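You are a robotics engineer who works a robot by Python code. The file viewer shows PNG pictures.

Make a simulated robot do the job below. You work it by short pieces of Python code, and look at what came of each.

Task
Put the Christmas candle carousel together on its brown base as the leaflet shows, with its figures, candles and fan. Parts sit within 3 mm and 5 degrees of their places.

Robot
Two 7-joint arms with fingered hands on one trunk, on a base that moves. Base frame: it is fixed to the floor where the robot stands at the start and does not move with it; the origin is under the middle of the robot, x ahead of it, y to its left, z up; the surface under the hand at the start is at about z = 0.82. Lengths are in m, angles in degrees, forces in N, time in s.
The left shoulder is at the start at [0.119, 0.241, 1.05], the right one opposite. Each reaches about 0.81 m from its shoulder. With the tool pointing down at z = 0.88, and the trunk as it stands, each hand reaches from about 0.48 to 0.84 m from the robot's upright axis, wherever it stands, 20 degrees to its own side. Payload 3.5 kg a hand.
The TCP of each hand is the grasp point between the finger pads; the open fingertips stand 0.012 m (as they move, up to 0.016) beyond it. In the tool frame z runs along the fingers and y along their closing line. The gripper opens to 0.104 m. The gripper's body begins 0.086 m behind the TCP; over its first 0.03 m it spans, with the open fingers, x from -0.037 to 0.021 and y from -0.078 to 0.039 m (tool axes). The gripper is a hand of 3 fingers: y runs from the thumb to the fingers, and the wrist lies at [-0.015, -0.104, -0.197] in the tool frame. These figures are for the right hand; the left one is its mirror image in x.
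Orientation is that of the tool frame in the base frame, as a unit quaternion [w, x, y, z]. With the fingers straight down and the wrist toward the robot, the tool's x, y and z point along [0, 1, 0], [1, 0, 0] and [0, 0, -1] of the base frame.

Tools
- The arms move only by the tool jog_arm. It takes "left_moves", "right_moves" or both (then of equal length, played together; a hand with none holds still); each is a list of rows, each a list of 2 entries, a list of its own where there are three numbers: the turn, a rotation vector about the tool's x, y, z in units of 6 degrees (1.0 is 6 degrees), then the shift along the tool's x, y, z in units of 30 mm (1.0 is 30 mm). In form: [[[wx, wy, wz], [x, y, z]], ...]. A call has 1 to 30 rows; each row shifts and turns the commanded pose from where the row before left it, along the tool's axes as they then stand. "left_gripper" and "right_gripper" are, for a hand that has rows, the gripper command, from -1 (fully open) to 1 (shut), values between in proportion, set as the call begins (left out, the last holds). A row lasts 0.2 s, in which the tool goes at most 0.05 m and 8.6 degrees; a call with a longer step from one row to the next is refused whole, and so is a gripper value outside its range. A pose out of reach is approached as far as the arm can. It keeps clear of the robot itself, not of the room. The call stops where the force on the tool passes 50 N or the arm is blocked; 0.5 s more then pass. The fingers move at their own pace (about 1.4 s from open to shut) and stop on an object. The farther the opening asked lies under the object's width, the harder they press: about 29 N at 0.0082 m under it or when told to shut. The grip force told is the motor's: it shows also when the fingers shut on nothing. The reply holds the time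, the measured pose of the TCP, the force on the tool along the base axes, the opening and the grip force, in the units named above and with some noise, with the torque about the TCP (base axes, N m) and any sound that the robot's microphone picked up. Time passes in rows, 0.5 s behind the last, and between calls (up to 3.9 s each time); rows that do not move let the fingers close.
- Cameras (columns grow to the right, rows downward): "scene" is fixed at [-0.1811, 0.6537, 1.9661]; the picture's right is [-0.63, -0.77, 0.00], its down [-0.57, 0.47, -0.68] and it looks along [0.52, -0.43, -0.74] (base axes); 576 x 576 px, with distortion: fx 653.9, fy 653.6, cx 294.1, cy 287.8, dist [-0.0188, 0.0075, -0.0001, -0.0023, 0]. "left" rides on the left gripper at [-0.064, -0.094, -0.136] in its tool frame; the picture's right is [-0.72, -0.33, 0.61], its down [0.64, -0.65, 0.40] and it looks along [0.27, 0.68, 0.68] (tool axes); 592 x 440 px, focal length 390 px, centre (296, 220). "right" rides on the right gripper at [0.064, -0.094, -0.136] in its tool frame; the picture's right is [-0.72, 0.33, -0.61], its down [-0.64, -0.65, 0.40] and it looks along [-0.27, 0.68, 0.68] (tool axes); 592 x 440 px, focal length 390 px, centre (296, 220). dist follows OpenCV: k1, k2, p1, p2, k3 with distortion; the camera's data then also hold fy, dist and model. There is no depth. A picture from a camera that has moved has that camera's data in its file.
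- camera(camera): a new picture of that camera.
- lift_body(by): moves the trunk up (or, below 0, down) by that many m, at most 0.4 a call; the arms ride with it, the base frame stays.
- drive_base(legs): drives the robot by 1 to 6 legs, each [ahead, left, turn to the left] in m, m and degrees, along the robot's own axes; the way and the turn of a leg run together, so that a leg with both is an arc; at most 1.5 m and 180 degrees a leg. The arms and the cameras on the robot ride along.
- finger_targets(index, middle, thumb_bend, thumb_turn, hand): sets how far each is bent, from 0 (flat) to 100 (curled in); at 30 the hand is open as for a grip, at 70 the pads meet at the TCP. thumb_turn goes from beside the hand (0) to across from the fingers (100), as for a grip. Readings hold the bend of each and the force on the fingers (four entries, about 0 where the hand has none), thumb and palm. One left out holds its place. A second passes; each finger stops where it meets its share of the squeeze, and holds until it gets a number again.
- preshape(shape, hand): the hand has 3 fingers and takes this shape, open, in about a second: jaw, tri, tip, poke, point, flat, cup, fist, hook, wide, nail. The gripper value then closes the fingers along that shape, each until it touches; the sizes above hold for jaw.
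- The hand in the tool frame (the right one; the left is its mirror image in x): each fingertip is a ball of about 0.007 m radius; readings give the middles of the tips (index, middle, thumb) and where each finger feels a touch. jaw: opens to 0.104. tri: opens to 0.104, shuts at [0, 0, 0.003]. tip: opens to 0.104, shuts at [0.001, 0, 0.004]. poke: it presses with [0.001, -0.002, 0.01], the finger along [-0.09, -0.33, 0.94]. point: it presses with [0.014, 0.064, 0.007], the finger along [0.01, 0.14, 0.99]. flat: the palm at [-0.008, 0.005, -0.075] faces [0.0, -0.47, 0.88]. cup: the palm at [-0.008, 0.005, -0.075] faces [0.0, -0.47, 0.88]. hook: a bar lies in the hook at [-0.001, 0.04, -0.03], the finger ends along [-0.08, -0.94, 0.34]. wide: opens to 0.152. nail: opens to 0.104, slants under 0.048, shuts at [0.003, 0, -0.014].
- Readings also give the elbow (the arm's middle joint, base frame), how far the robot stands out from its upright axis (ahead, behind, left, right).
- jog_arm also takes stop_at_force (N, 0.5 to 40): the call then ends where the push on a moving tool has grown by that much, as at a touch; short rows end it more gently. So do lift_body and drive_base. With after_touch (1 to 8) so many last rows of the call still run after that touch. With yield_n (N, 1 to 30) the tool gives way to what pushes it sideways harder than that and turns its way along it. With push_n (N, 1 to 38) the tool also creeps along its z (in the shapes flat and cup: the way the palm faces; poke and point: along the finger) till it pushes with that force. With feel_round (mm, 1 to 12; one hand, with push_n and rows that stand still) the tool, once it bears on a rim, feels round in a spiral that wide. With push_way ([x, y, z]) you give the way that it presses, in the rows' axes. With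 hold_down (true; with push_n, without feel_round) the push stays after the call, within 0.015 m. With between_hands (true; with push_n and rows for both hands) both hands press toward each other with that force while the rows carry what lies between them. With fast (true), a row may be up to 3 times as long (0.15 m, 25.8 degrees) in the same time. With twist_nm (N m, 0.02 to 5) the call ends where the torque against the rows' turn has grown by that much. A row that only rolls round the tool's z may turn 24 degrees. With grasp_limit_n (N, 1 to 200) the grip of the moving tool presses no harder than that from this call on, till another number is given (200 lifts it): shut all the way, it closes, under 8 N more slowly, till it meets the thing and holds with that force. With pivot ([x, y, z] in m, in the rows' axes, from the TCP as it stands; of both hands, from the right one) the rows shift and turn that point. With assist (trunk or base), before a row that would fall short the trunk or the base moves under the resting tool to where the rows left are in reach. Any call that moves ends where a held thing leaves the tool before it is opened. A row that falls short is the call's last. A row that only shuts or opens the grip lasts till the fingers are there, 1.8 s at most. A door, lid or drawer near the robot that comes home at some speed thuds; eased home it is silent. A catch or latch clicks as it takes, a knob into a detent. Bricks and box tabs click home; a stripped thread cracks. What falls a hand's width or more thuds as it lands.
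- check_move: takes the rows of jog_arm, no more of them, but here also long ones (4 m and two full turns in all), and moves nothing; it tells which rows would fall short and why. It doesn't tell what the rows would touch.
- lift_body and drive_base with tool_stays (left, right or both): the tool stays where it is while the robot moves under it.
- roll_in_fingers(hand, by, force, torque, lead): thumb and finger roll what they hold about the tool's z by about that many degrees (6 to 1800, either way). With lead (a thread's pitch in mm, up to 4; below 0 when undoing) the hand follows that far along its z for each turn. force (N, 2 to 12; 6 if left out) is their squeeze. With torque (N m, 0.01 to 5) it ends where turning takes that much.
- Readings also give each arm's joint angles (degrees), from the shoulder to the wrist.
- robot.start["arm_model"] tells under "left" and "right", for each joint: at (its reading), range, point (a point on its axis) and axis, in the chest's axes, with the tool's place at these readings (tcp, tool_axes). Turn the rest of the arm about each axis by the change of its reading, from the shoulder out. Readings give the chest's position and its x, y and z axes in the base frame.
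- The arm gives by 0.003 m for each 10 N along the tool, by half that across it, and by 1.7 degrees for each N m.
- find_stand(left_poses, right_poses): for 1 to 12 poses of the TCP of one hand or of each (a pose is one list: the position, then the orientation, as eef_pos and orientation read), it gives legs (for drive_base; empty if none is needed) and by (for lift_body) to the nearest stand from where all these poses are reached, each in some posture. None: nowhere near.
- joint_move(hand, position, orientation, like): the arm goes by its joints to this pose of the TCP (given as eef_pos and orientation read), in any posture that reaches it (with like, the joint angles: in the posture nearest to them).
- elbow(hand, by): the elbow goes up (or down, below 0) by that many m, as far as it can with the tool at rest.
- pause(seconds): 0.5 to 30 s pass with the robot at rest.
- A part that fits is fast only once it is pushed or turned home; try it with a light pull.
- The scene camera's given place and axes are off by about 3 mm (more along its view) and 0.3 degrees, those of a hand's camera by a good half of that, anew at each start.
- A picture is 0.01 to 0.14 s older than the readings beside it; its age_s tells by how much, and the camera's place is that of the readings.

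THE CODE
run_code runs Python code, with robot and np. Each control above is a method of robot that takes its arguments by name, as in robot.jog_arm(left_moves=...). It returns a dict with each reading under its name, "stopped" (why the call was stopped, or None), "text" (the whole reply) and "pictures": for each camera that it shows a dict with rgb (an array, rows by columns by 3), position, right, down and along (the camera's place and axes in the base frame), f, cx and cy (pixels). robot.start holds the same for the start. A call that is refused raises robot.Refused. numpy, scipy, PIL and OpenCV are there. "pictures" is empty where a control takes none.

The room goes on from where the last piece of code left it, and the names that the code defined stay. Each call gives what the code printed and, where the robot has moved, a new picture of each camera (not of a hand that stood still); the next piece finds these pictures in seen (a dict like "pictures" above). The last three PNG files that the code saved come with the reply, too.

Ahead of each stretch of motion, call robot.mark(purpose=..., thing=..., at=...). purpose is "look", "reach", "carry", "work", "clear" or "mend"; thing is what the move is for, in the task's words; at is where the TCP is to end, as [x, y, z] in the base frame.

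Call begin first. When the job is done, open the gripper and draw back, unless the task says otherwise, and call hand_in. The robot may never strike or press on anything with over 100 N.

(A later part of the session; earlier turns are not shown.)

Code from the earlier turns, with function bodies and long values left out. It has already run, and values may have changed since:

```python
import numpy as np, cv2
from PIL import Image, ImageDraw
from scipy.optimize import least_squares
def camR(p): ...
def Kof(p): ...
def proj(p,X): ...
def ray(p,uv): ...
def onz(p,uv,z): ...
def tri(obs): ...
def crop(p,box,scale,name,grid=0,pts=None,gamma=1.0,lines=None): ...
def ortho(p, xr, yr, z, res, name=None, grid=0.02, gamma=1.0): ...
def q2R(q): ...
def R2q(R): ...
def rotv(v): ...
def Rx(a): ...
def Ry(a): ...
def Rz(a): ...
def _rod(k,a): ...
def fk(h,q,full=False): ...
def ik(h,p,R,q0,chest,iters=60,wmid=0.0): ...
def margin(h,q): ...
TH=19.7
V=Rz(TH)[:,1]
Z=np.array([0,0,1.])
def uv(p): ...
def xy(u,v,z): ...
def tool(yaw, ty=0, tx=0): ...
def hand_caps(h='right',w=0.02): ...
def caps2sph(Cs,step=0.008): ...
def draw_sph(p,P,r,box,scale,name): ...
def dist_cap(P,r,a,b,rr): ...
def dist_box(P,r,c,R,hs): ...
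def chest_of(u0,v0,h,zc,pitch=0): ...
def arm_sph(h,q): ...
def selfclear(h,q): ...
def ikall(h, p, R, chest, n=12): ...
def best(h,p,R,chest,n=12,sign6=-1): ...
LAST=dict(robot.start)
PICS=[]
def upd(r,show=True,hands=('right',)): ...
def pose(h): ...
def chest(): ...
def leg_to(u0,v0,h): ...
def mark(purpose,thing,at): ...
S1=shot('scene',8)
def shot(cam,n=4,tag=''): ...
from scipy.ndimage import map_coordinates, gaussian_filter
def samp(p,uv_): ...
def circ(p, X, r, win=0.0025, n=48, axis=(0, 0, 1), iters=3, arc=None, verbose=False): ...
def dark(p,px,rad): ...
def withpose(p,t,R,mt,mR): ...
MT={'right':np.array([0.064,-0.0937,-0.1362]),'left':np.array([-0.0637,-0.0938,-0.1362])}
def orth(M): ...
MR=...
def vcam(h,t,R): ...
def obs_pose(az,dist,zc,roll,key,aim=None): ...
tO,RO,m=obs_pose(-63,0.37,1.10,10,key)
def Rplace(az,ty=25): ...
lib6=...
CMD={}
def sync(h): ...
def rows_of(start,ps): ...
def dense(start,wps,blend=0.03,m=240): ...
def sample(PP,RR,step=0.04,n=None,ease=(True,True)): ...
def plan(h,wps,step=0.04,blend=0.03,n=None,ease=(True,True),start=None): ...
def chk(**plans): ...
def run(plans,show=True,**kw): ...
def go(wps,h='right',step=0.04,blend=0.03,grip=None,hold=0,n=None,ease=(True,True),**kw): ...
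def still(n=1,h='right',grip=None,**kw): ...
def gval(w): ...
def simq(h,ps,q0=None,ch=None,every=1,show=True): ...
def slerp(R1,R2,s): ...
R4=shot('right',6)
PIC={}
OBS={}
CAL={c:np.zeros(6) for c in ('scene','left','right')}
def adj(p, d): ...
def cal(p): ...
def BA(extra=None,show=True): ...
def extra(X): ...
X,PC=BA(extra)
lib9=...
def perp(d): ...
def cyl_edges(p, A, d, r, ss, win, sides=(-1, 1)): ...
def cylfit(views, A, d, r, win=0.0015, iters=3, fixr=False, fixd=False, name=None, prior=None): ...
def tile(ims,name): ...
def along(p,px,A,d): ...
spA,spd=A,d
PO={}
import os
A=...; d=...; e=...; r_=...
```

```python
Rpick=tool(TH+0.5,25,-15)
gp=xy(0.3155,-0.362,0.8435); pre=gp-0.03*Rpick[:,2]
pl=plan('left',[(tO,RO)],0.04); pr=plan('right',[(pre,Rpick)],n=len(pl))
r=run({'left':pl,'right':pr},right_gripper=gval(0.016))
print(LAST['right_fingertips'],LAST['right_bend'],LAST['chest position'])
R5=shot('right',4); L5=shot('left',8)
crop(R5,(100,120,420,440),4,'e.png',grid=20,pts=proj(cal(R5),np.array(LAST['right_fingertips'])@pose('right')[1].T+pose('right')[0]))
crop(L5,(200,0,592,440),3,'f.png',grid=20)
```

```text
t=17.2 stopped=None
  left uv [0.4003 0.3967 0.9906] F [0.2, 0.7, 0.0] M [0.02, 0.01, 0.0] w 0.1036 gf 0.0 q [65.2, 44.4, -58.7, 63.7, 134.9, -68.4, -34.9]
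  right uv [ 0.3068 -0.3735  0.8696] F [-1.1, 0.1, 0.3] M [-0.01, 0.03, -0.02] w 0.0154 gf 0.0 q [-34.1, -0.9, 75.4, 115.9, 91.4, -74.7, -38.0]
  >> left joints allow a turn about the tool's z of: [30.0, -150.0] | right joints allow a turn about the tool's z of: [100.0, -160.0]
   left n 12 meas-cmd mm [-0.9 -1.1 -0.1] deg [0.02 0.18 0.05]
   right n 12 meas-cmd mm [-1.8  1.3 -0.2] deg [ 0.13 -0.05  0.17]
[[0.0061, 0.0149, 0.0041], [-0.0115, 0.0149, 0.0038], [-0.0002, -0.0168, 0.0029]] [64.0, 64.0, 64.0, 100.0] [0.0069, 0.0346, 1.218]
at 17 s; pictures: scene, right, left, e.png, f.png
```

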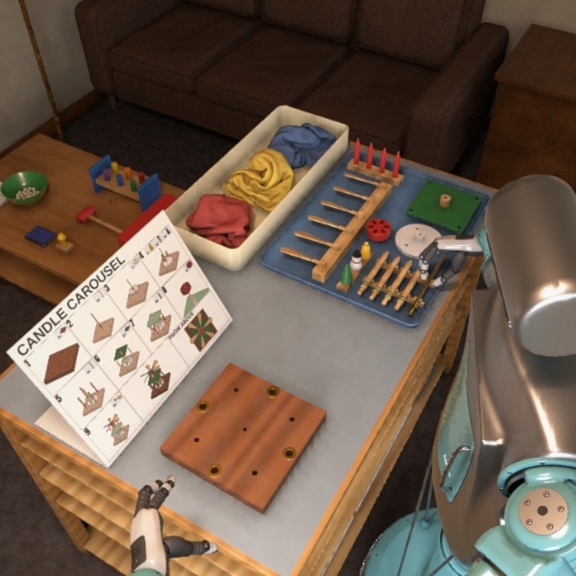

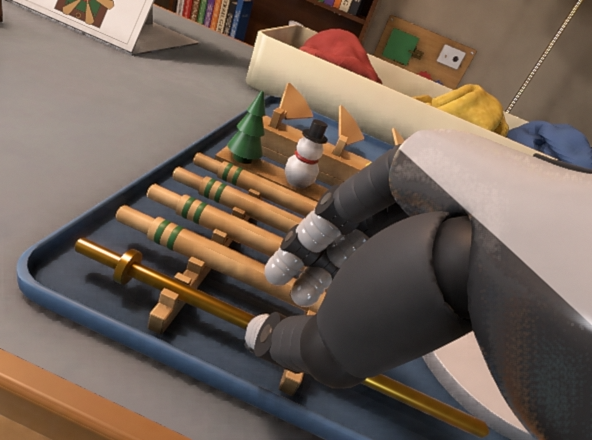

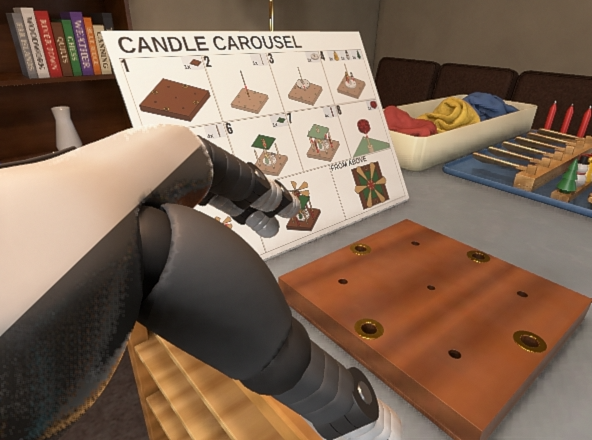

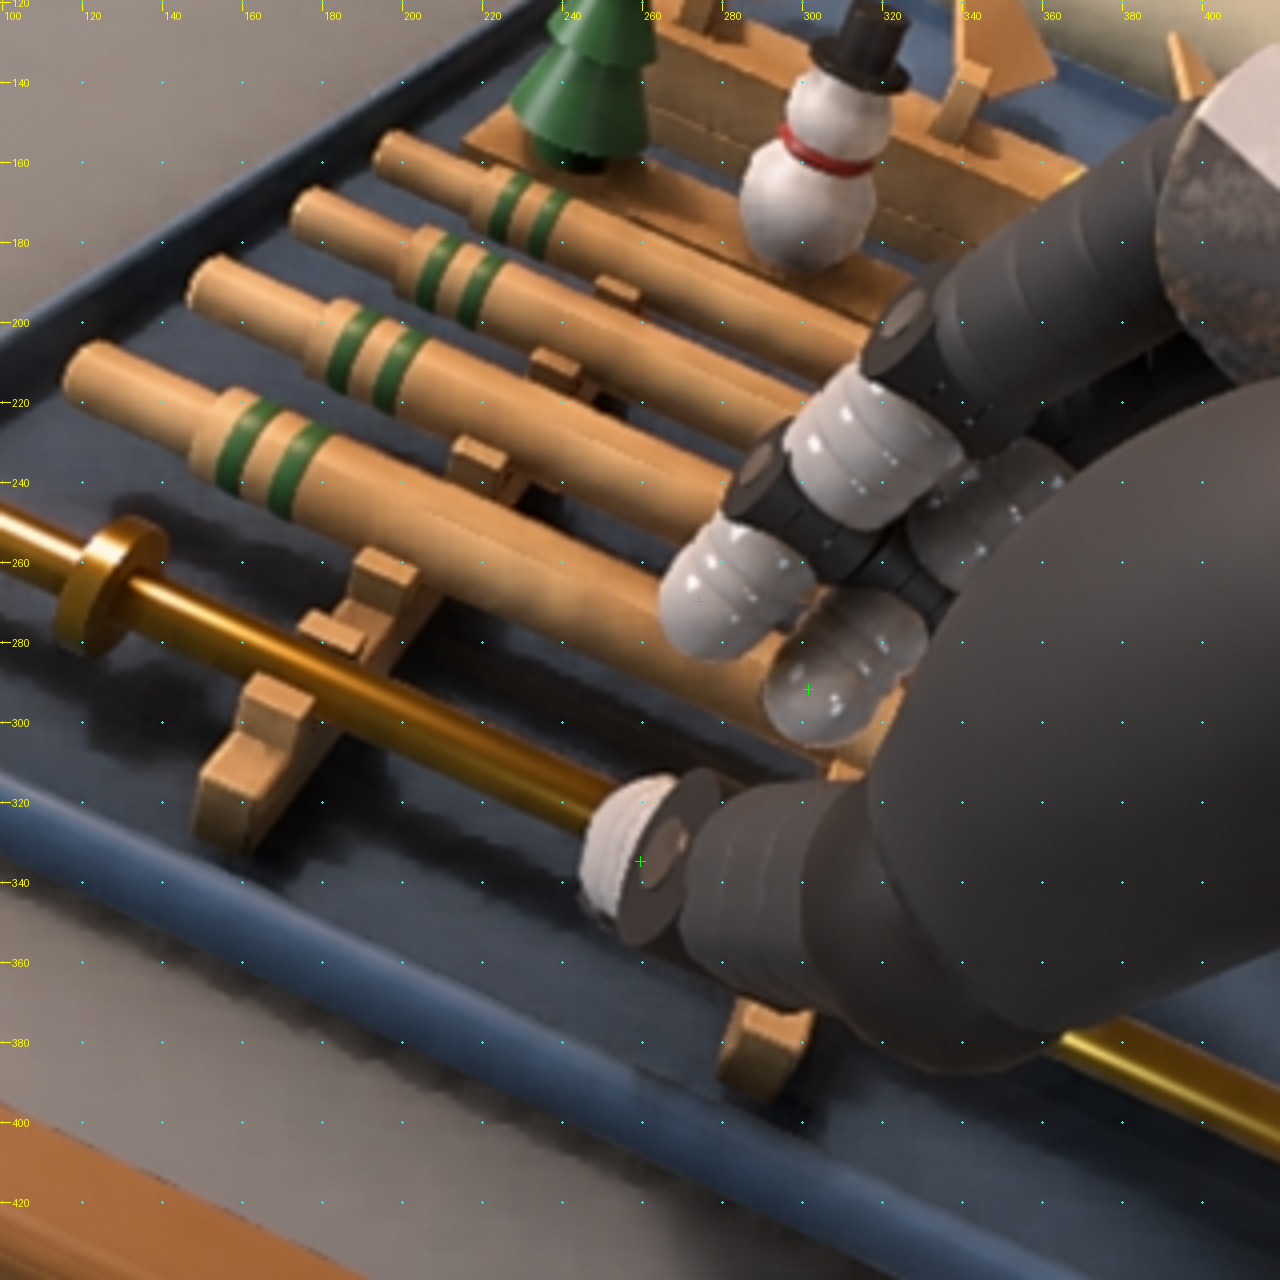

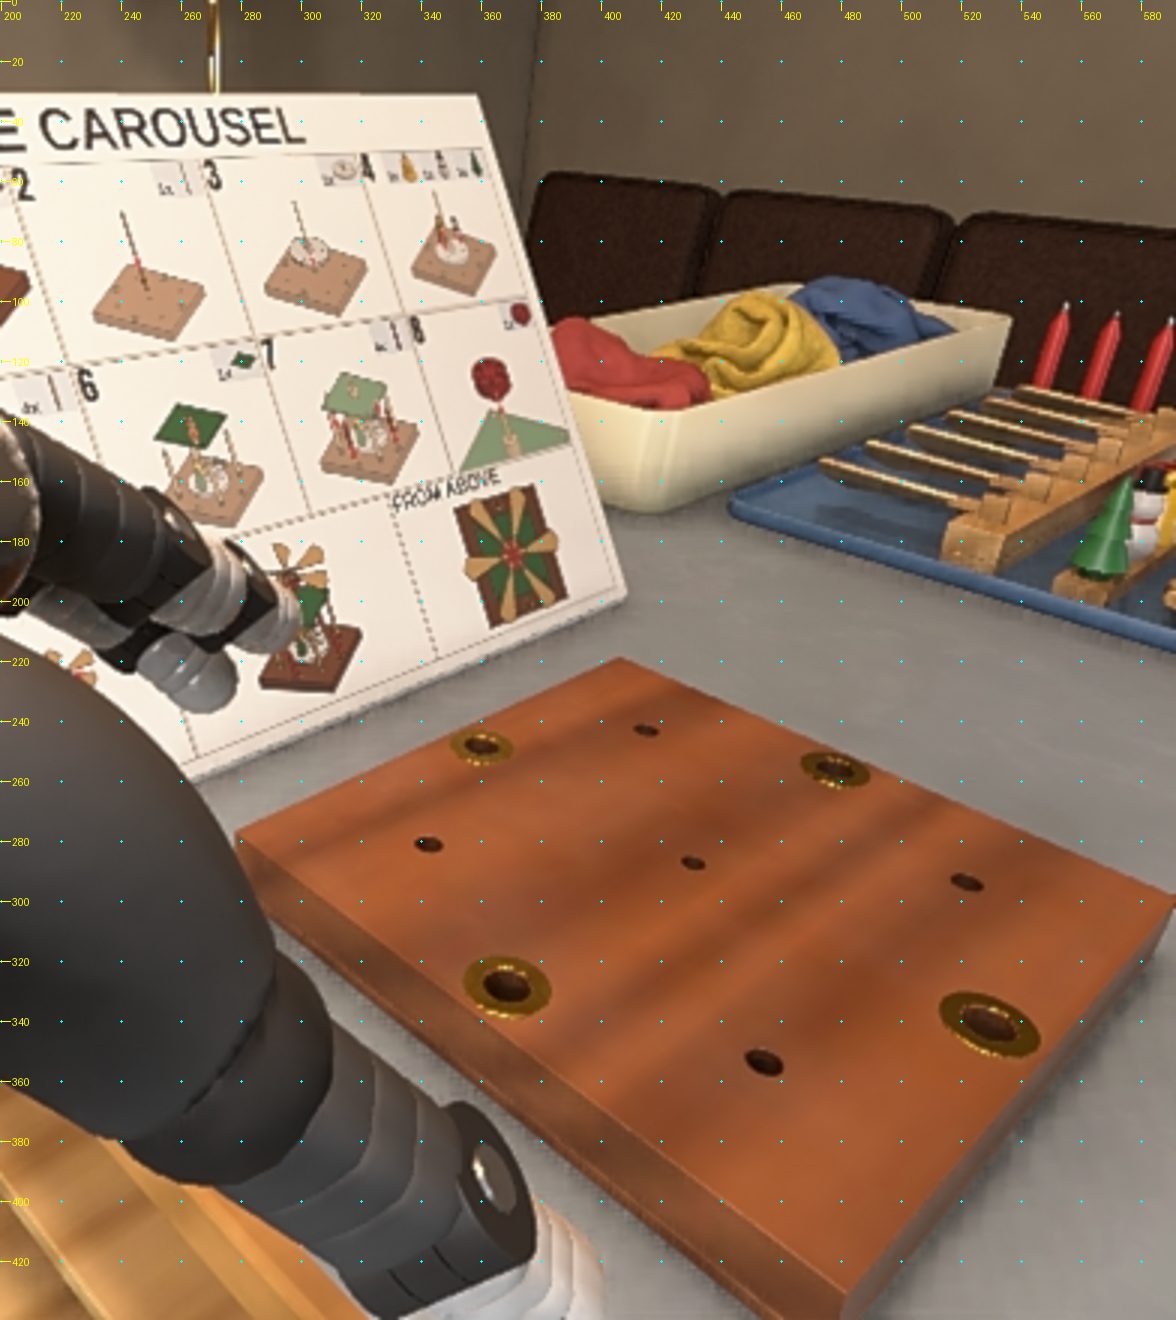

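```python
S5=shot('scene',8)
PIC.update(L5=L5,R5=R5)
bz=0.846; bc=np.array([0.4646,0.1637])
nom={'bC':(0,0),'bFL':(.0665,.0665),'bFR':(.0665,-.0665),'bNL':(-.0665,.0665),'bNR':(-.0665,-.0665),'bcF':(.101,0),'bcL':(0,.101),'bcN':(-.101,0),'bcR':(0,-.101)}
for k,(a,b) in nom.items():
    X0=xy(bc[0]+a,bc[1]+b,bz); cup=k[1]=='c'
    Xc,r_,e,px=circ(cal(L5),X0,0.0068 if cup else 0.0045,win=0.003); OBS[('L5',k)]=(px,0.25 if not cup else 0.4); print(k,uv(Xc),round(r_*2000,2),round(e,2))
    OBS[('S',k)]=(dark(S5,proj(cal(S5),X0)[0],4.5 if cup else 3.8),0.25 if not cup else 0.4)
OBS[('L5','tree')]=(np.array([576.5,158.5]),1.0)
OBS[('R5','tree')]=(np.array([262.5,91]),1.5); OBS[('R5','snow_top')]=(np.array([319.5,121.5]),1.5)
for i,(a,b) in enumerate((((155,208.5),(196,156.5)),((135,225),(175.5,171)),((111,243.5),(150.5,189)),((83,266.3),(119.5,211)))):
    OBS[('R4','pb%d'%(i+1))]=(np.array(a),0.8); OBS[('R5','pb%d'%(i+1))]=(np.array(b),0.8)
OBS[('R4','lugN1')]=(np.array((117.2,336.2)),0.5); OBS[('R5','lugN1')]=(np.array((169,293.5)),0.5)
OBS[('R4','lugP1')]=(np.array((142.7,307)),0.5); OBS[('R5','lugP1')]=(np.array((196,261)),0.5)
def extra(X):
    o=[]
    for ks,s in ((('bC','bFL','bFR','bNL','bNR'),.0002),(('disc_hA','disc_hB','disc_hC'),.0002),(['post%dtip'%i for i in (1,2,3,4)],.0003)):
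        zs=np.array([X[k][2] for k in ks]); o+=list((zs-zs.mean())/s)
    return np.array(o)
X,PC=BA(extra)
for k,v in X.items(): print(k,uv(v))
def mounts(h):
    ps=[p for p in PICS if p['cam']==h]; 
    mt=np.array([(p['position']-p[h+'_pose'][0])@p[h+'_pose'][1] for p in ps]); mr=[orth(camR(p))@p[h+'_pose'][1] for p in ps]
    return mt,orth(np.mean(mr,0))
print(mounts('right'))
A,d,r_,e=cylfit([(PC['R5'],[(-0.02,0.05)][:0]+[(-0.05,-0.005)]),(PC['R3'],[(-0.025,0.05)]),(PC['R0'],[(0,0.055)])],*PO[3],0.007); print(uv(A),uv(d),r_)
```

```text
bC [0.465  0.1626 0.846 ] 2.17 0.16
bFL [0.5332 0.2255 0.846 ] 9.72 0.13
bFR [0.5305 0.0969 0.846 ] 2.75 0.49
bNL [0.399  0.2259 0.846 ] 10.13 0.09
bNR [0.3983 0.0971 0.846 ] 2.6 0.25
bcF [0.5679 0.162  0.846 ] 19.15 0.82
bcL [0.4646 0.2648 0.846 ] 15.0 1.23
bcN [0.364  0.1622 0.846 ] 17.58 0.56
bcR [0.4634 0.059  0.846 ] 17.83 0.55
S 0 rms 0.19 []
R0 [ 0.32  0.25  0.04 -0.06  0.1  -0.05] rms 0.15 []
R2 [-0.05 -0.18  0.09  0.06 -0.02  0.  ] rms 0.05 []
R3 [-0.02  0.1  -0.13 -0.03 -0.   -0.01] rms 0.21 []
R4 [-0.22 -0.16  0.02  0.05 -0.05  0.06] rms 0.17 []
L2 [ 0.17  0.15  0.07 -0.02  0.04  0.03] rms 0.12 []
L3 [ 0.07 -0.04 -0.06 -0.03  0.   -0.06] rms 0.12 []
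L5 [-0.29 -0.01 -0.06  0.1   0.02 -0.07] rms 0.48 [('bFL', array([-0.2,  0.7])), ('bcF', array([1.1, 0.5]))]
R5 [ 0.08 -0.07  0.05  0.01  0.03  0.01] rms 0.55 []
{'scene': array([ 1.41, -0.27,  3.04,  0.05,  0.15, -0.01]), 'left': array([-0.31,  0.93, -0.85,  0.1 ,  0.14, -0.3 ]), 'right': array([ 0.94, -0.53,  0.93,  0.05,  0.1 ,  0.03])}
bC [0.4642 0.1624 0.8488]
bFL [0.5303 0.2282 0.8492]
bFR [0.5305 0.0961 0.8489]
bNL [0.3979 0.2281 0.8493]
bNR [0.3979 0.0969 0.849 ]
bcF [0.5653 0.1622 0.8483]
bcL [0.4651 0.2629 0.8459]
bcN [0.3634 0.1632 0.8493]
bcR [0.4609 0.0655 0.8528]
bell_top [ 0.4846 -0.3954  0.8813]
disc_boss [ 0.3939 -0.5189  0.8542]
disc_hA [ 0.4132 -0.4838  0.8366]
disc_hB [ 0.4143 -0.553   0.8366]
disc_hC [ 0.3537 -0.5193  0.8366]
hub_c [ 0.4922 -0.4813  0.8624]
lugF [ 0.3214 -0.3951  0.8451]
lugN [ 0.3087 -0.3951  0.8444]
lugN1 [ 0.3101 -0.3239  0.8412]
lugP1 [ 0.3381 -0.3238  0.842 ]
pb1 [ 0.4386 -0.2699  0.8459]
pb2 [ 0.4063 -0.2708  0.8466]
pb3 [ 0.3768 -0.2701  0.8452]
pb4 [ 0.3454 -0.2704  0.8451]
post1tip [ 0.4404 -0.4313  0.8458]
post2tip [ 0.4094 -0.4317  0.8459]
post3tip [ 0.3785 -0.4322  0.8459]
post4tip [ 0.3473 -0.4328  0.8459]
roof_h [ 0.4545 -0.6021  0.8457]
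snow_top [ 0.4844 -0.3441  0.895 ]
tree [ 0.4837 -0.2927  0.9014]
(array([[ 0.0644, -0.0939, -0.1365],
       [ 0.0632, -0.0929, -0.1368],
       [ 0.0633, -0.0929, -0.1348],
       [ 0.0636, -0.0926, -0.1363]]), array([[-0.7191,  0.3256, -0.614 ],
       [-0.6408, -0.6526,  0.4044],
       [-0.269 ,  0.6842,  0.6779]]))
[ 0.3773 -0.3569  0.8442] [ 0.013  -0.9999 -0.0111] 0.007059421775278722
at 17 s; pictures: none, as the robot has not moved
```

```python
L5px={'bC':(430.5,286.8),'bFL':(342.2,280.8),'bFR':(414.8,242.5),'bNL':(454.2,353.2),'bNR':(521.8,293.2),'bcF':(359.8,248.2),'bcL':(368.5,328.2),'bcN':(529.2,340.5),'bcR':(477.8,255.8)}
for k,px0 in L5px.items():
    cup=k[1]=='c'; X0=onz(cal(L5),px0,bz)
    Xc,r_,e,px=circ(cal(L5),X0,0.0135 if cup else 0.0048,win=0.002); OBS[('L5',k)]=(px,0.25 if not cup else 0.4); print(k,uv(Xc),round(r_*2000,2),round(e,2),px-px0)
del OBS[('R5','tree')],OBS[('R5','snow_top')]
X,PC=BA(extra)
for k,v in X.items(): print(k,uv(v))
```

```text
bC [0.466  0.1571 0.846 ] 8.22 0.12 [0.0926 0.5252]
bFL [0.5329 0.2246 0.846 ] 9.95 0.13 [0.337  0.2647]
bFR [0.5334 0.0895 0.846 ] 10.13 0.28 [0.0048 0.6093]
bNL [0.3985 0.2246 0.846 ] 10.26 0.1 [0.1661 0.5343]
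bNR [0.3987 0.089  0.846 ] 10.29 0.16 [0.0276 0.5358]
bcF [0.569  0.1561 0.846 ] 26.95 0.27 [ 0.0238 -0.2292]
bcL [0.4662 0.2585 0.846 ] 26.8 0.22 [ 0.1357 -0.4411]
bcN [0.3642 0.1559 0.846 ] 26.9 0.19 [0.0501 0.0525]
bcR [0.4666 0.0529 0.846 ] 26.98 0.29 [ 0.1572 -0.0686]
S 0 rms 0.13 []
R0 [ 0.27  0.21  0.05 -0.05  0.09 -0.05] rms 0.15 []
R2 [-0.08 -0.22  0.1   0.07 -0.03  0.01] rms 0.05 []
R3 [-0.07 -0.04 -0.15 -0.   -0.02  0.  ] rms 0.21 []
R4 [-0.21 -0.01  0.02  0.01 -0.05  0.05] rms 0.16 []
L2 [ 0.02  0.11 -0.06 -0.03  0.02  0.04] rms 0.03 []
L3 [-0.1  -0.13 -0.01  0.03 -0.04 -0.04] rms 0.04 []
L5 [ 0.01  0.05  0.01 -0.01  0.02 -0.02] rms 0.18 []
R5 [ 0.13  0.05  0.07 -0.02  0.04  0.01] rms 0.14 []
{'scene': array([ 0.66, -0.06,  2.82,  0.01,  0.17, -0.  ]), 'left': array([-0.58,  0.37, -0.93, -0.  ,  0.02, -0.05]), 'right': array([ 0.19, -0.01,  1.43,  0.02,  0.06,  0.06])}
bC [0.4635 0.1641 0.8496]
bFL [0.5297 0.2302 0.8497]
bFR [0.5296 0.098  0.8496]
bNL [0.3975 0.2303 0.8496]
bNR [0.3973 0.0981 0.8496]
bcF [0.5635 0.1641 0.8503]
bcL [0.4634 0.2642 0.8504]
bcN [0.363  0.1654 0.8512]
bcR [0.4621 0.0667 0.852 ]
bell_top [ 0.4846 -0.395   0.8797]
disc_boss [ 0.3938 -0.5186  0.8525]
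disc_hA [ 0.4131 -0.4834  0.835 ]
disc_hB [ 0.4141 -0.5527  0.835 ]
disc_hC [ 0.3535 -0.5189  0.835 ]
hub_c [ 0.4922 -0.481   0.8608]
lugF [ 0.3212 -0.3947  0.8436]
lugN [ 0.3084 -0.3946  0.843 ]
lugN1 [ 0.3091 -0.3238  0.841 ]
lugP1 [ 0.337  -0.3236  0.8416]
pb1 [ 0.4375 -0.2699  0.8451]
pb2 [ 0.4052 -0.2708  0.8459]
pb3 [ 0.3757 -0.2701  0.8447]
pb4 [ 0.3443 -0.2706  0.8447]
post1tip [ 0.4403 -0.4309  0.8442]
post2tip [ 0.4092 -0.4313  0.8443]
post3tip [ 0.3784 -0.4318  0.8443]
post4tip [ 0.3471 -0.4324  0.8443]
roof_h [ 0.4544 -0.602   0.8438]
snow_top [ 0.4847 -0.3437  0.8931]
tree [ 0.484  -0.2921  0.8996]
at 17 s; pictures: none, as the robot has not moved
```

```python
MT['right']=np.array([0.0637,-0.0932,-0.1361]); MR['right']=mounts('right')[1]
def tcp_from(p,h='right',calibrated=True):
    # tool pose from a camera pose
    v=vcam(h,np.zeros(3),np.eye(3)); v=adj(v,CAL[h]) if calibrated else v
    R=orth(camR(p)).T@camR(v); return p['position']-R@v['position'],R
def tcam(p,h='right'):
    v=adj(vcam(h,np.zeros(3),np.eye(3)),CAL[h]); v['rgb']=p['rgb']; v['cam']=h; return v
t,R=tcp_from(PC['R5']); print(uv(t),uv(CMD['right'][0]),uv(pose('right')[0]))
T5=tcam(R5); tips=np.array(LAST['right_fingertips'])
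draw_sph(T5,tips,np.full(3,0.007),(230,240,340,370),9,'a.png')
spl=np.array([xy(0.3150+0.008*s,-0.36-s,0.840) for s in (-0.09,0.13)])
crop(PC['R5'],(60,220,500,440),3,'b.png',lines=[proj(PC['R5'],spl)])
```

```text
[ 0.3071 -0.374   0.8696] [ 0.3086 -0.3747  0.8698] [ 0.3068 -0.3735  0.8696]
at 17 s; pictures: a.png, b.png
```

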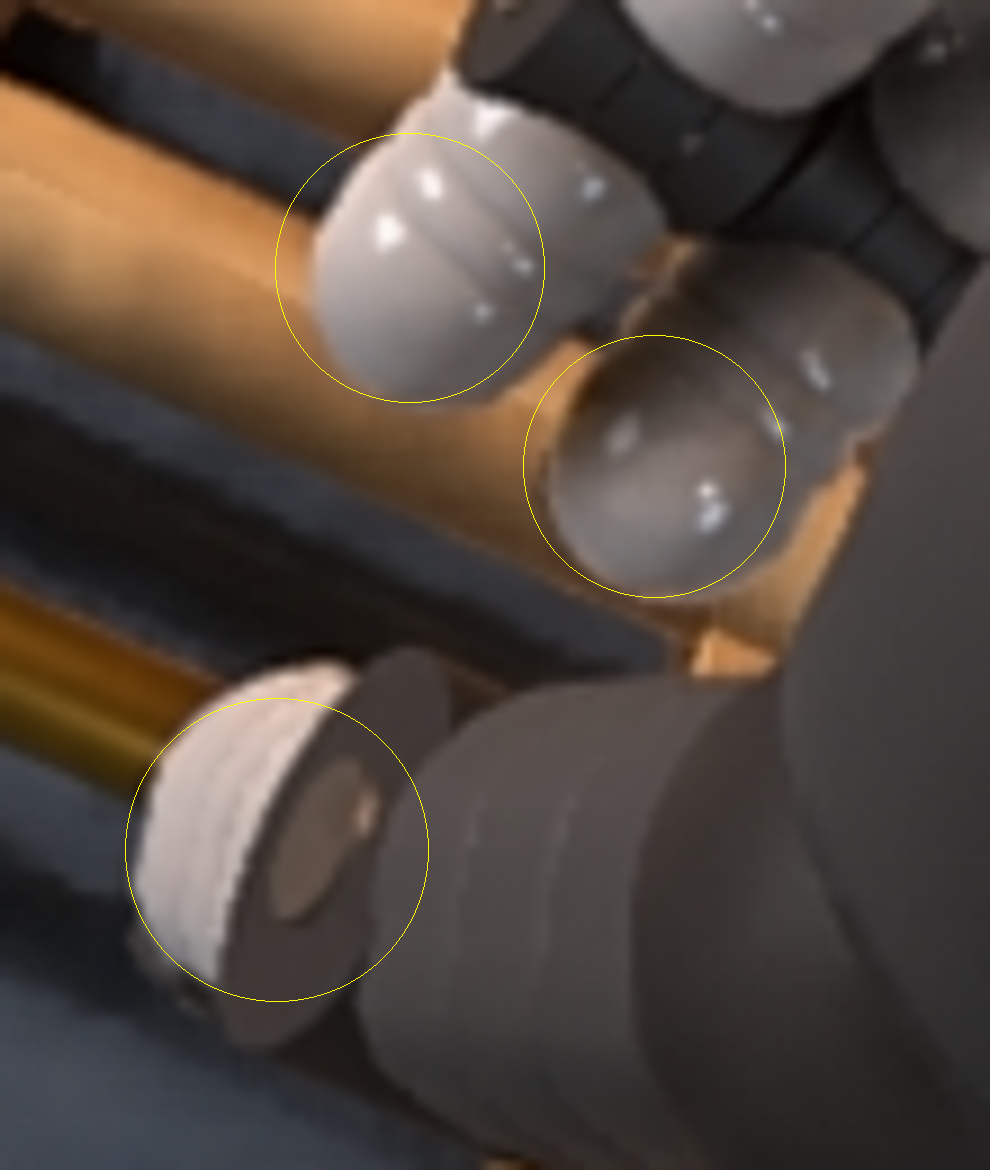

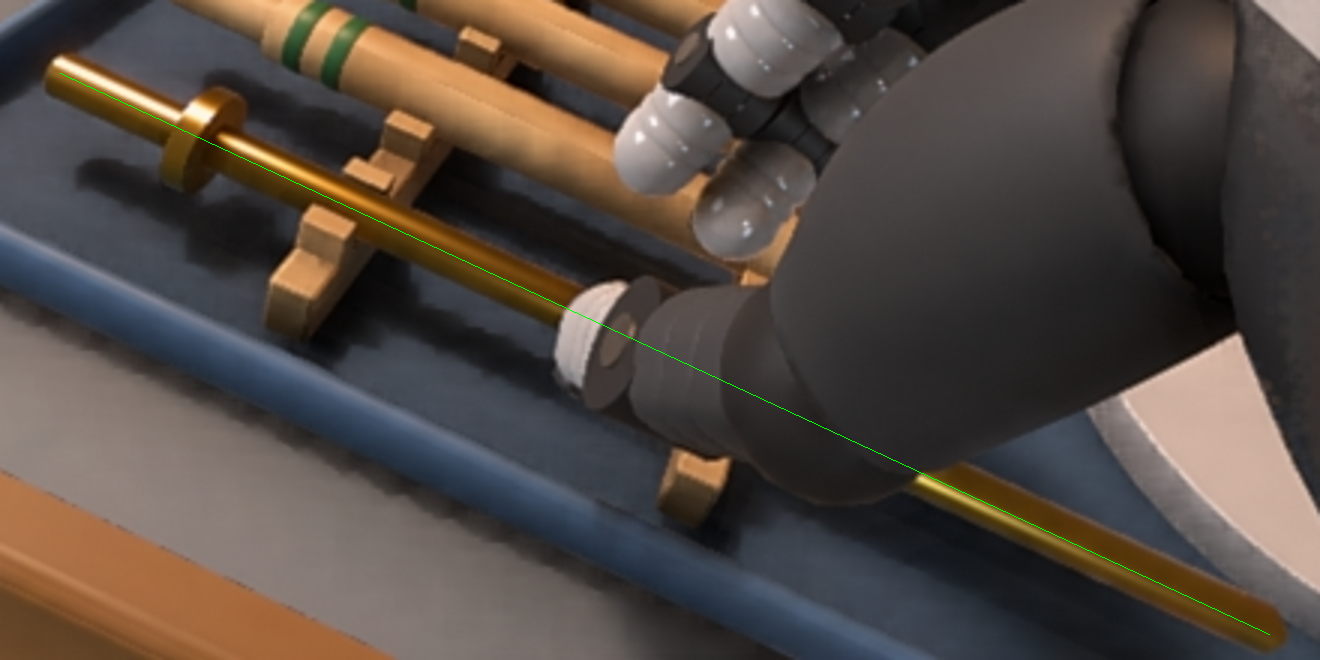

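```python
Xt,e=tri([(PC['R4'],(110.3,366)),(PC['R5'],(159.5,332.6))]); print('tray',uv(Xt),e, uv(tri([(PC['R4'],(111.5,356.5)),(PC['R5'],(160.5,320))])[0]))
lib6=lib6.replace("CMD[h]=ps[-1]\n","CMD[h]=(ps[-1][0]+0.4*dp/1000,rotv(np.radians(0.3*dr))@ps[-1][1])\n")
open('lib6.py','w').write(lib6); _c=CMD; exec(lib6); CMD=_c
CMD['right']=(xy(0.3073,-0.374,0.8696),CMD['right'][1])
rod=xy(0.3150,-0.361,0.840)
gp=rod-Rpick@np.array([0,-0.001,0.002]); print(uv(gp))
r=go((gp,Rpick),step=0.012,stop_at_force=3)
print(LAST['right_finger forces'])
if not r['stopped']:
    r=still(1,grip=1.0); print(LAST['right_fingertips'],LAST['right_finger forces'],LAST['right_bend'])
R6=shot('right',4); crop(R6,(60,180,500,440),3,'a.png')
```

```text
tray [ 0.2998 -0.3272  0.8234] [array([0., 0.]), array([-0., -0.])] [ 0.3035 -0.3249  0.8274]
[ 0.3155 -0.3618  0.842 ]
t=19.0 stopped=stopped in row 4 (right hand): the force on the tool changed by as much as was asked; the commanded pose now lies on the row's line, as far along as the tool got
  right uv [ 0.3145 -0.3646  0.8495] F [-0.9, 0.0, 0.6] M [0.02, 0.03, 0.02] w 0.0147 gf 0.1 q [-35.2, -1.2, 70.7, 114.7, 91.0, -70.0, -40.0]
  >> right joints allow a turn about the tool's z of: [40.0, -160.0] | stopped in row 4 (right hand): the force on the tool changed by as much as was asked; the commanded pose now lies on the row's line, as far along as the tool got
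   right n 4 meas-cmd mm [-1.  -2.7  7.5] deg [ 0.01 -0.09  0.11]
   (resync)
[0.0, 1.5, 0.0, 0.1, 0.0, 0.1]
at 19 s; pictures: scene, right, a.png
```

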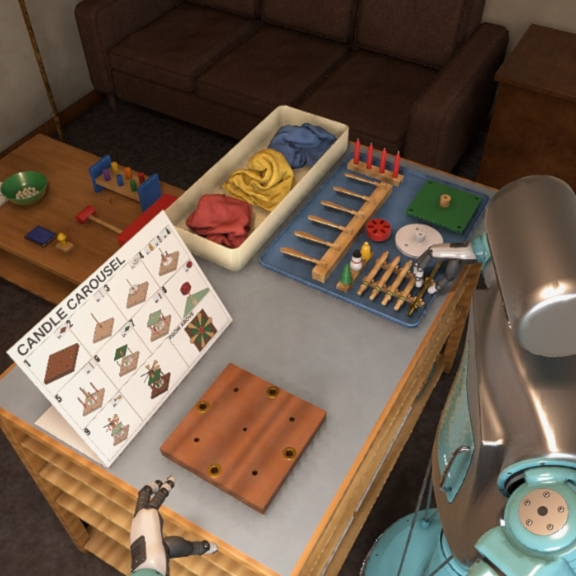

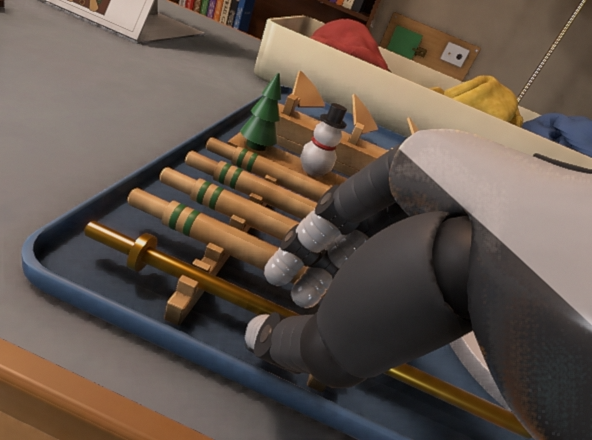

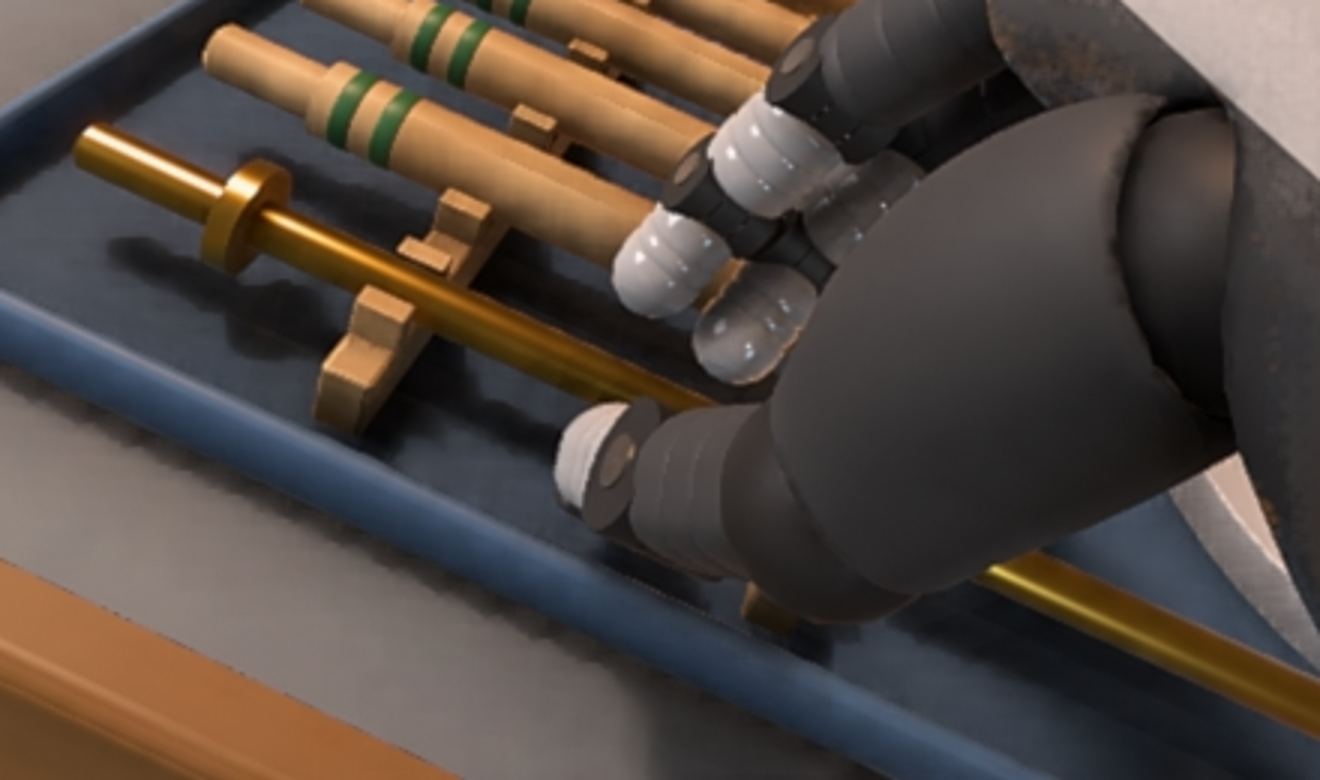

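```python
print(r['text'])
t,R=pose('right'); print(uv(np.array(LAST['right_fingertips'])@R.T+t))
A,d,r_,e=cylfit([(cal(R6),[(-0.05,-0.01)]),(PC['R0'],[(0,0.055)])],*PO[4],0.007); print(uv(A),uv(d),r_)
S6=shot('scene',6); crop(S6,(385,235,470,325),12,'a.png',gamma=0.8)
```

```text
clock: 19.0
left_eef_pos: [0.2429, 0.5085, 0.9908]
left_orientation: [0.364, 0.681, 0.605, -0.194]
left_ft_force: [-0.2, -0.5, -0.2]
left_moment: [-0.02, 0.04, 0.0]
left_gripper_width: 0.1036
left_finger_force: 0.1
left_shape: jaw
left_bend: [30.0, 30.0, 30.0, 97.0]
left_finger forces: [0.0, 0.1, 0.0, 0.1, 0.0, 0.0]
left_fingertips: [[-0.0065, 0.0582, 0.002], [0.0108, 0.0586, 0.0039], [0.0006, -0.0599, 0.0027]]
left_joint angles: [65.3, 44.6, -58.8, 64.0, 134.8, -68.2, -34.7]
left_elbow: [-0.1196, 0.5076, 1.1057]
right_eef_pos: [0.419, -0.2372, 0.8495]
right_orientation: [-0.103, 0.53, 0.811, 0.228]
right_ft_force: [-0.9, 0.0, 0.6]
right_moment: [0.02, 0.03, 0.02]
right_gripper_width: 0.0147
right_finger_force: 0.1
right_shape: jaw
right_bend: [64.0, 64.0, 64.0, 100.0]
right_finger forces: [0.0, 1.5, 0.0, 0.1, 0.0, 0.1]
right_fingertips: [[0.0061, 0.0149, 0.0041], [-0.0115, 0.0149, 0.0038], [-0.0002, -0.0168, 0.0029]]
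right_touch: [-, [-0.0131, 0.0259, 0.0047], -]
right_joint angles: [-35.2, -1.2, 70.7, 114.7, 91.0, -70.0, -40.0]
right_elbow: [0.0558, -0.2775, 0.9858]
right joints allow a turn about the tool's z of: [40.0, -160.0]
trunk travel left (down, up): [-0.312, 0.442]
robot x, y, heading: [-0.0205, 0.0052, 42.8]
stands out: [0.617, 0.24, 0.507, 0.56]
chest position: [0.0068, 0.0348, 1.2176]
chest axes: [[0.7307, 0.6724, -0.1177], [-0.6772, 0.7358, -0.0002], [0.0865, 0.0798, 0.993]]
stopped in row 4 (right hand): the force on the tool changed by as much as was asked; the commanded pose now lies on the row's line, as far along as the tool got
[[ 0.3291 -0.3571  0.8523]
 [ 0.3312 -0.3732  0.8454]
 [ 0.299  -0.3637  0.8425]]
[ 0.3452 -0.3575  0.8458] [ 0.0134 -0.9999  0.009 ] 0.006995625566164233
at 19 s; pictures: a.png
```

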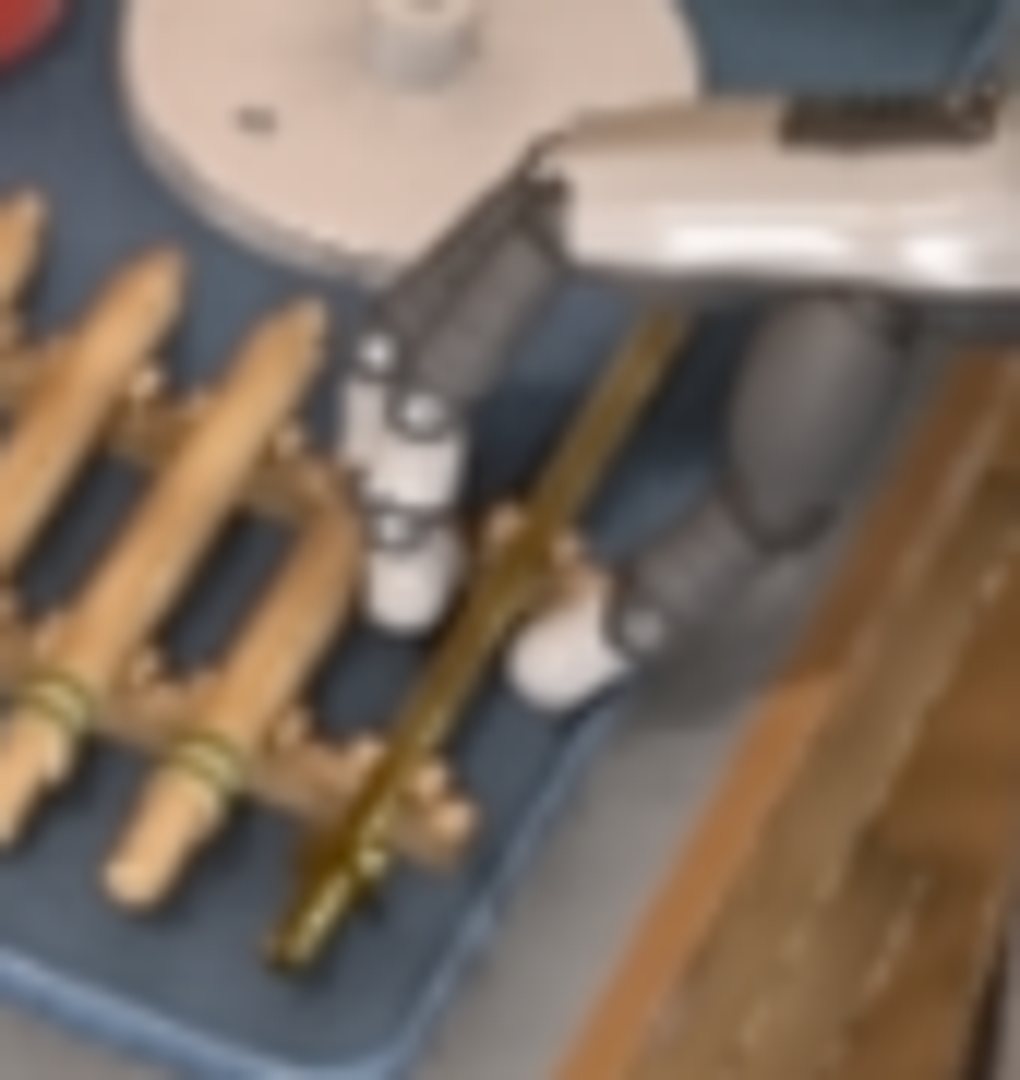

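```python
gp2=xy(0.3135,-0.363,0.8425)
r=go([(xy(0.3133,-0.3644,0.8485),Rpick),(gp2,Rpick)],step=0.004,stop_at_force=3.5,grip=gval(0.0118),blend=0.002)
print(LAST['right_finger forces'],LAST.get('right_touch'))
if not r['stopped']:
    r=still(1,grip=1.0); print(LAST['right_fingertips'],LAST['right_finger forces'],LAST['right_bend'],LAST.get('right_touch'))
R6=shot('right',4); crop(R6,(60,180,500,440),3,'a.png')
```

```text
t=20.6 stopped=stopped in row 3 (right hand): the force on the tool changed by as much as was asked; the commanded pose now lies on the row's line, as far along as the tool got
  right uv [ 0.3145 -0.3648  0.8498] F [0.2, 0.3, 1.1] M [0.05, -0.05, 0.0] w 0.0109 gf 0.1 q [-35.2, -1.3, 70.6, 114.5, 91.0, -70.0, -40.2]
  >> right joints allow a turn about the tool's z of: [40.0, -160.0] | stopped in row 3 (right hand): the force on the tool changed by as much as was asked; the commanded pose now lies on the row's line, as far along as the tool got
   right n 3 meas-cmd mm [ 1.  -1.8  7.3] deg [ 0.01 -0.09  0.11]
   (resync)
[0.1, 1.2, 0.0, 0.1, 0.0, 0.0] [None, [-0.0141, 0.0289, 0.0014], None]
at 21 s; pictures: scene, right, a.png
```

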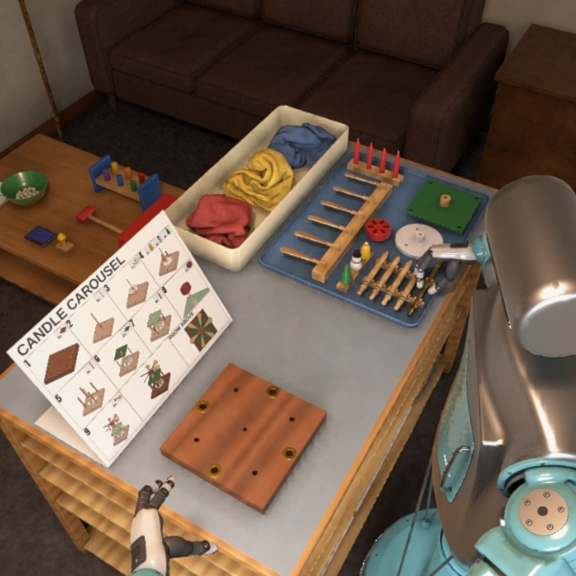

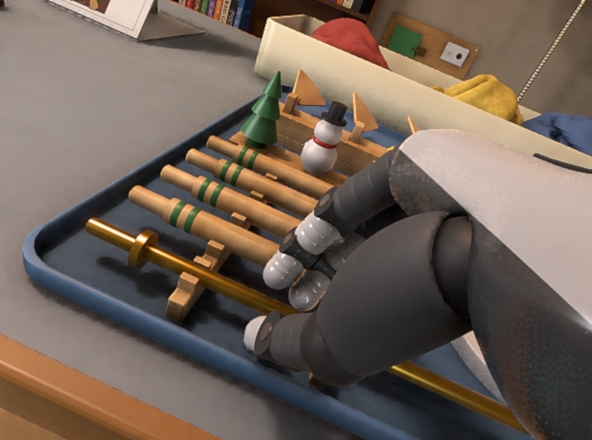

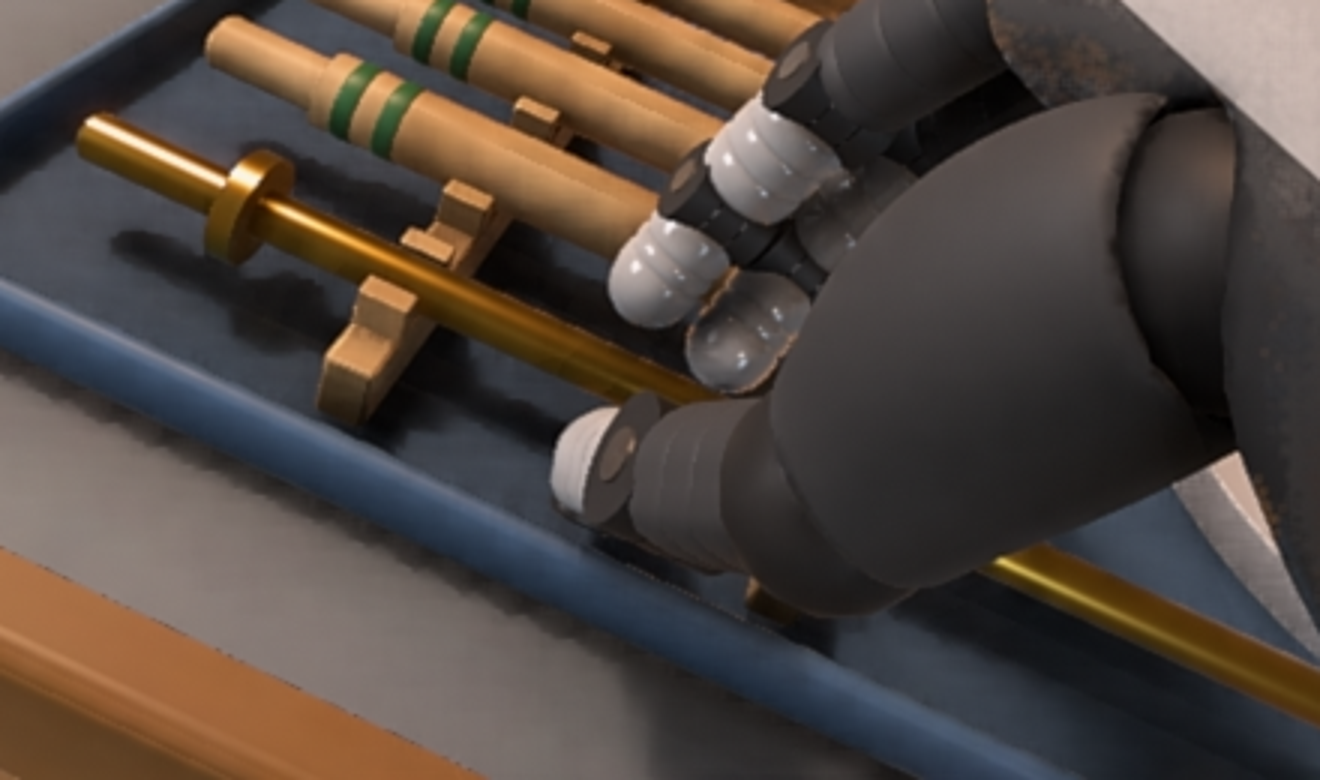

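```python
def onx(p,px,x):
    v=ray(p,px)[0]; return p['position']+v*(x-p['position'][0])/v[0]
print(LAST['right_fingertips'],LAST['right_bend'])
T6=tcam(R6)
crop(R6,(230,130,420,400),5,'a.png',grid=10,gamma=0.7)
crop(R4,(180,130,420,440),4,'b.png',grid=10,gamma=0.7)
for n,px,x in (('tip',(275,275.5),0.006),('DIP',(287.5,239),0.014),('PIP',(324.5,200.5),0.016),('thumbIP',(265.5,330.5),0.009)):
    print(n,onx(T6,px,x))
```

```text
[[0.0059, 0.0125, 0.0037], [-0.0107, 0.0132, 0.0037], [0.0003, -0.0167, 0.004]] [66.0, 66.0, 67.0, 100.0]
tip [0.006  0.0099 0.0011]
DIP [ 0.014   0.0193 -0.0127]
PIP [ 0.016   0.0284 -0.0357]
thumbIP [ 0.009  -0.027  -0.0199]
at 21 s; pictures: a.png, b.png
```

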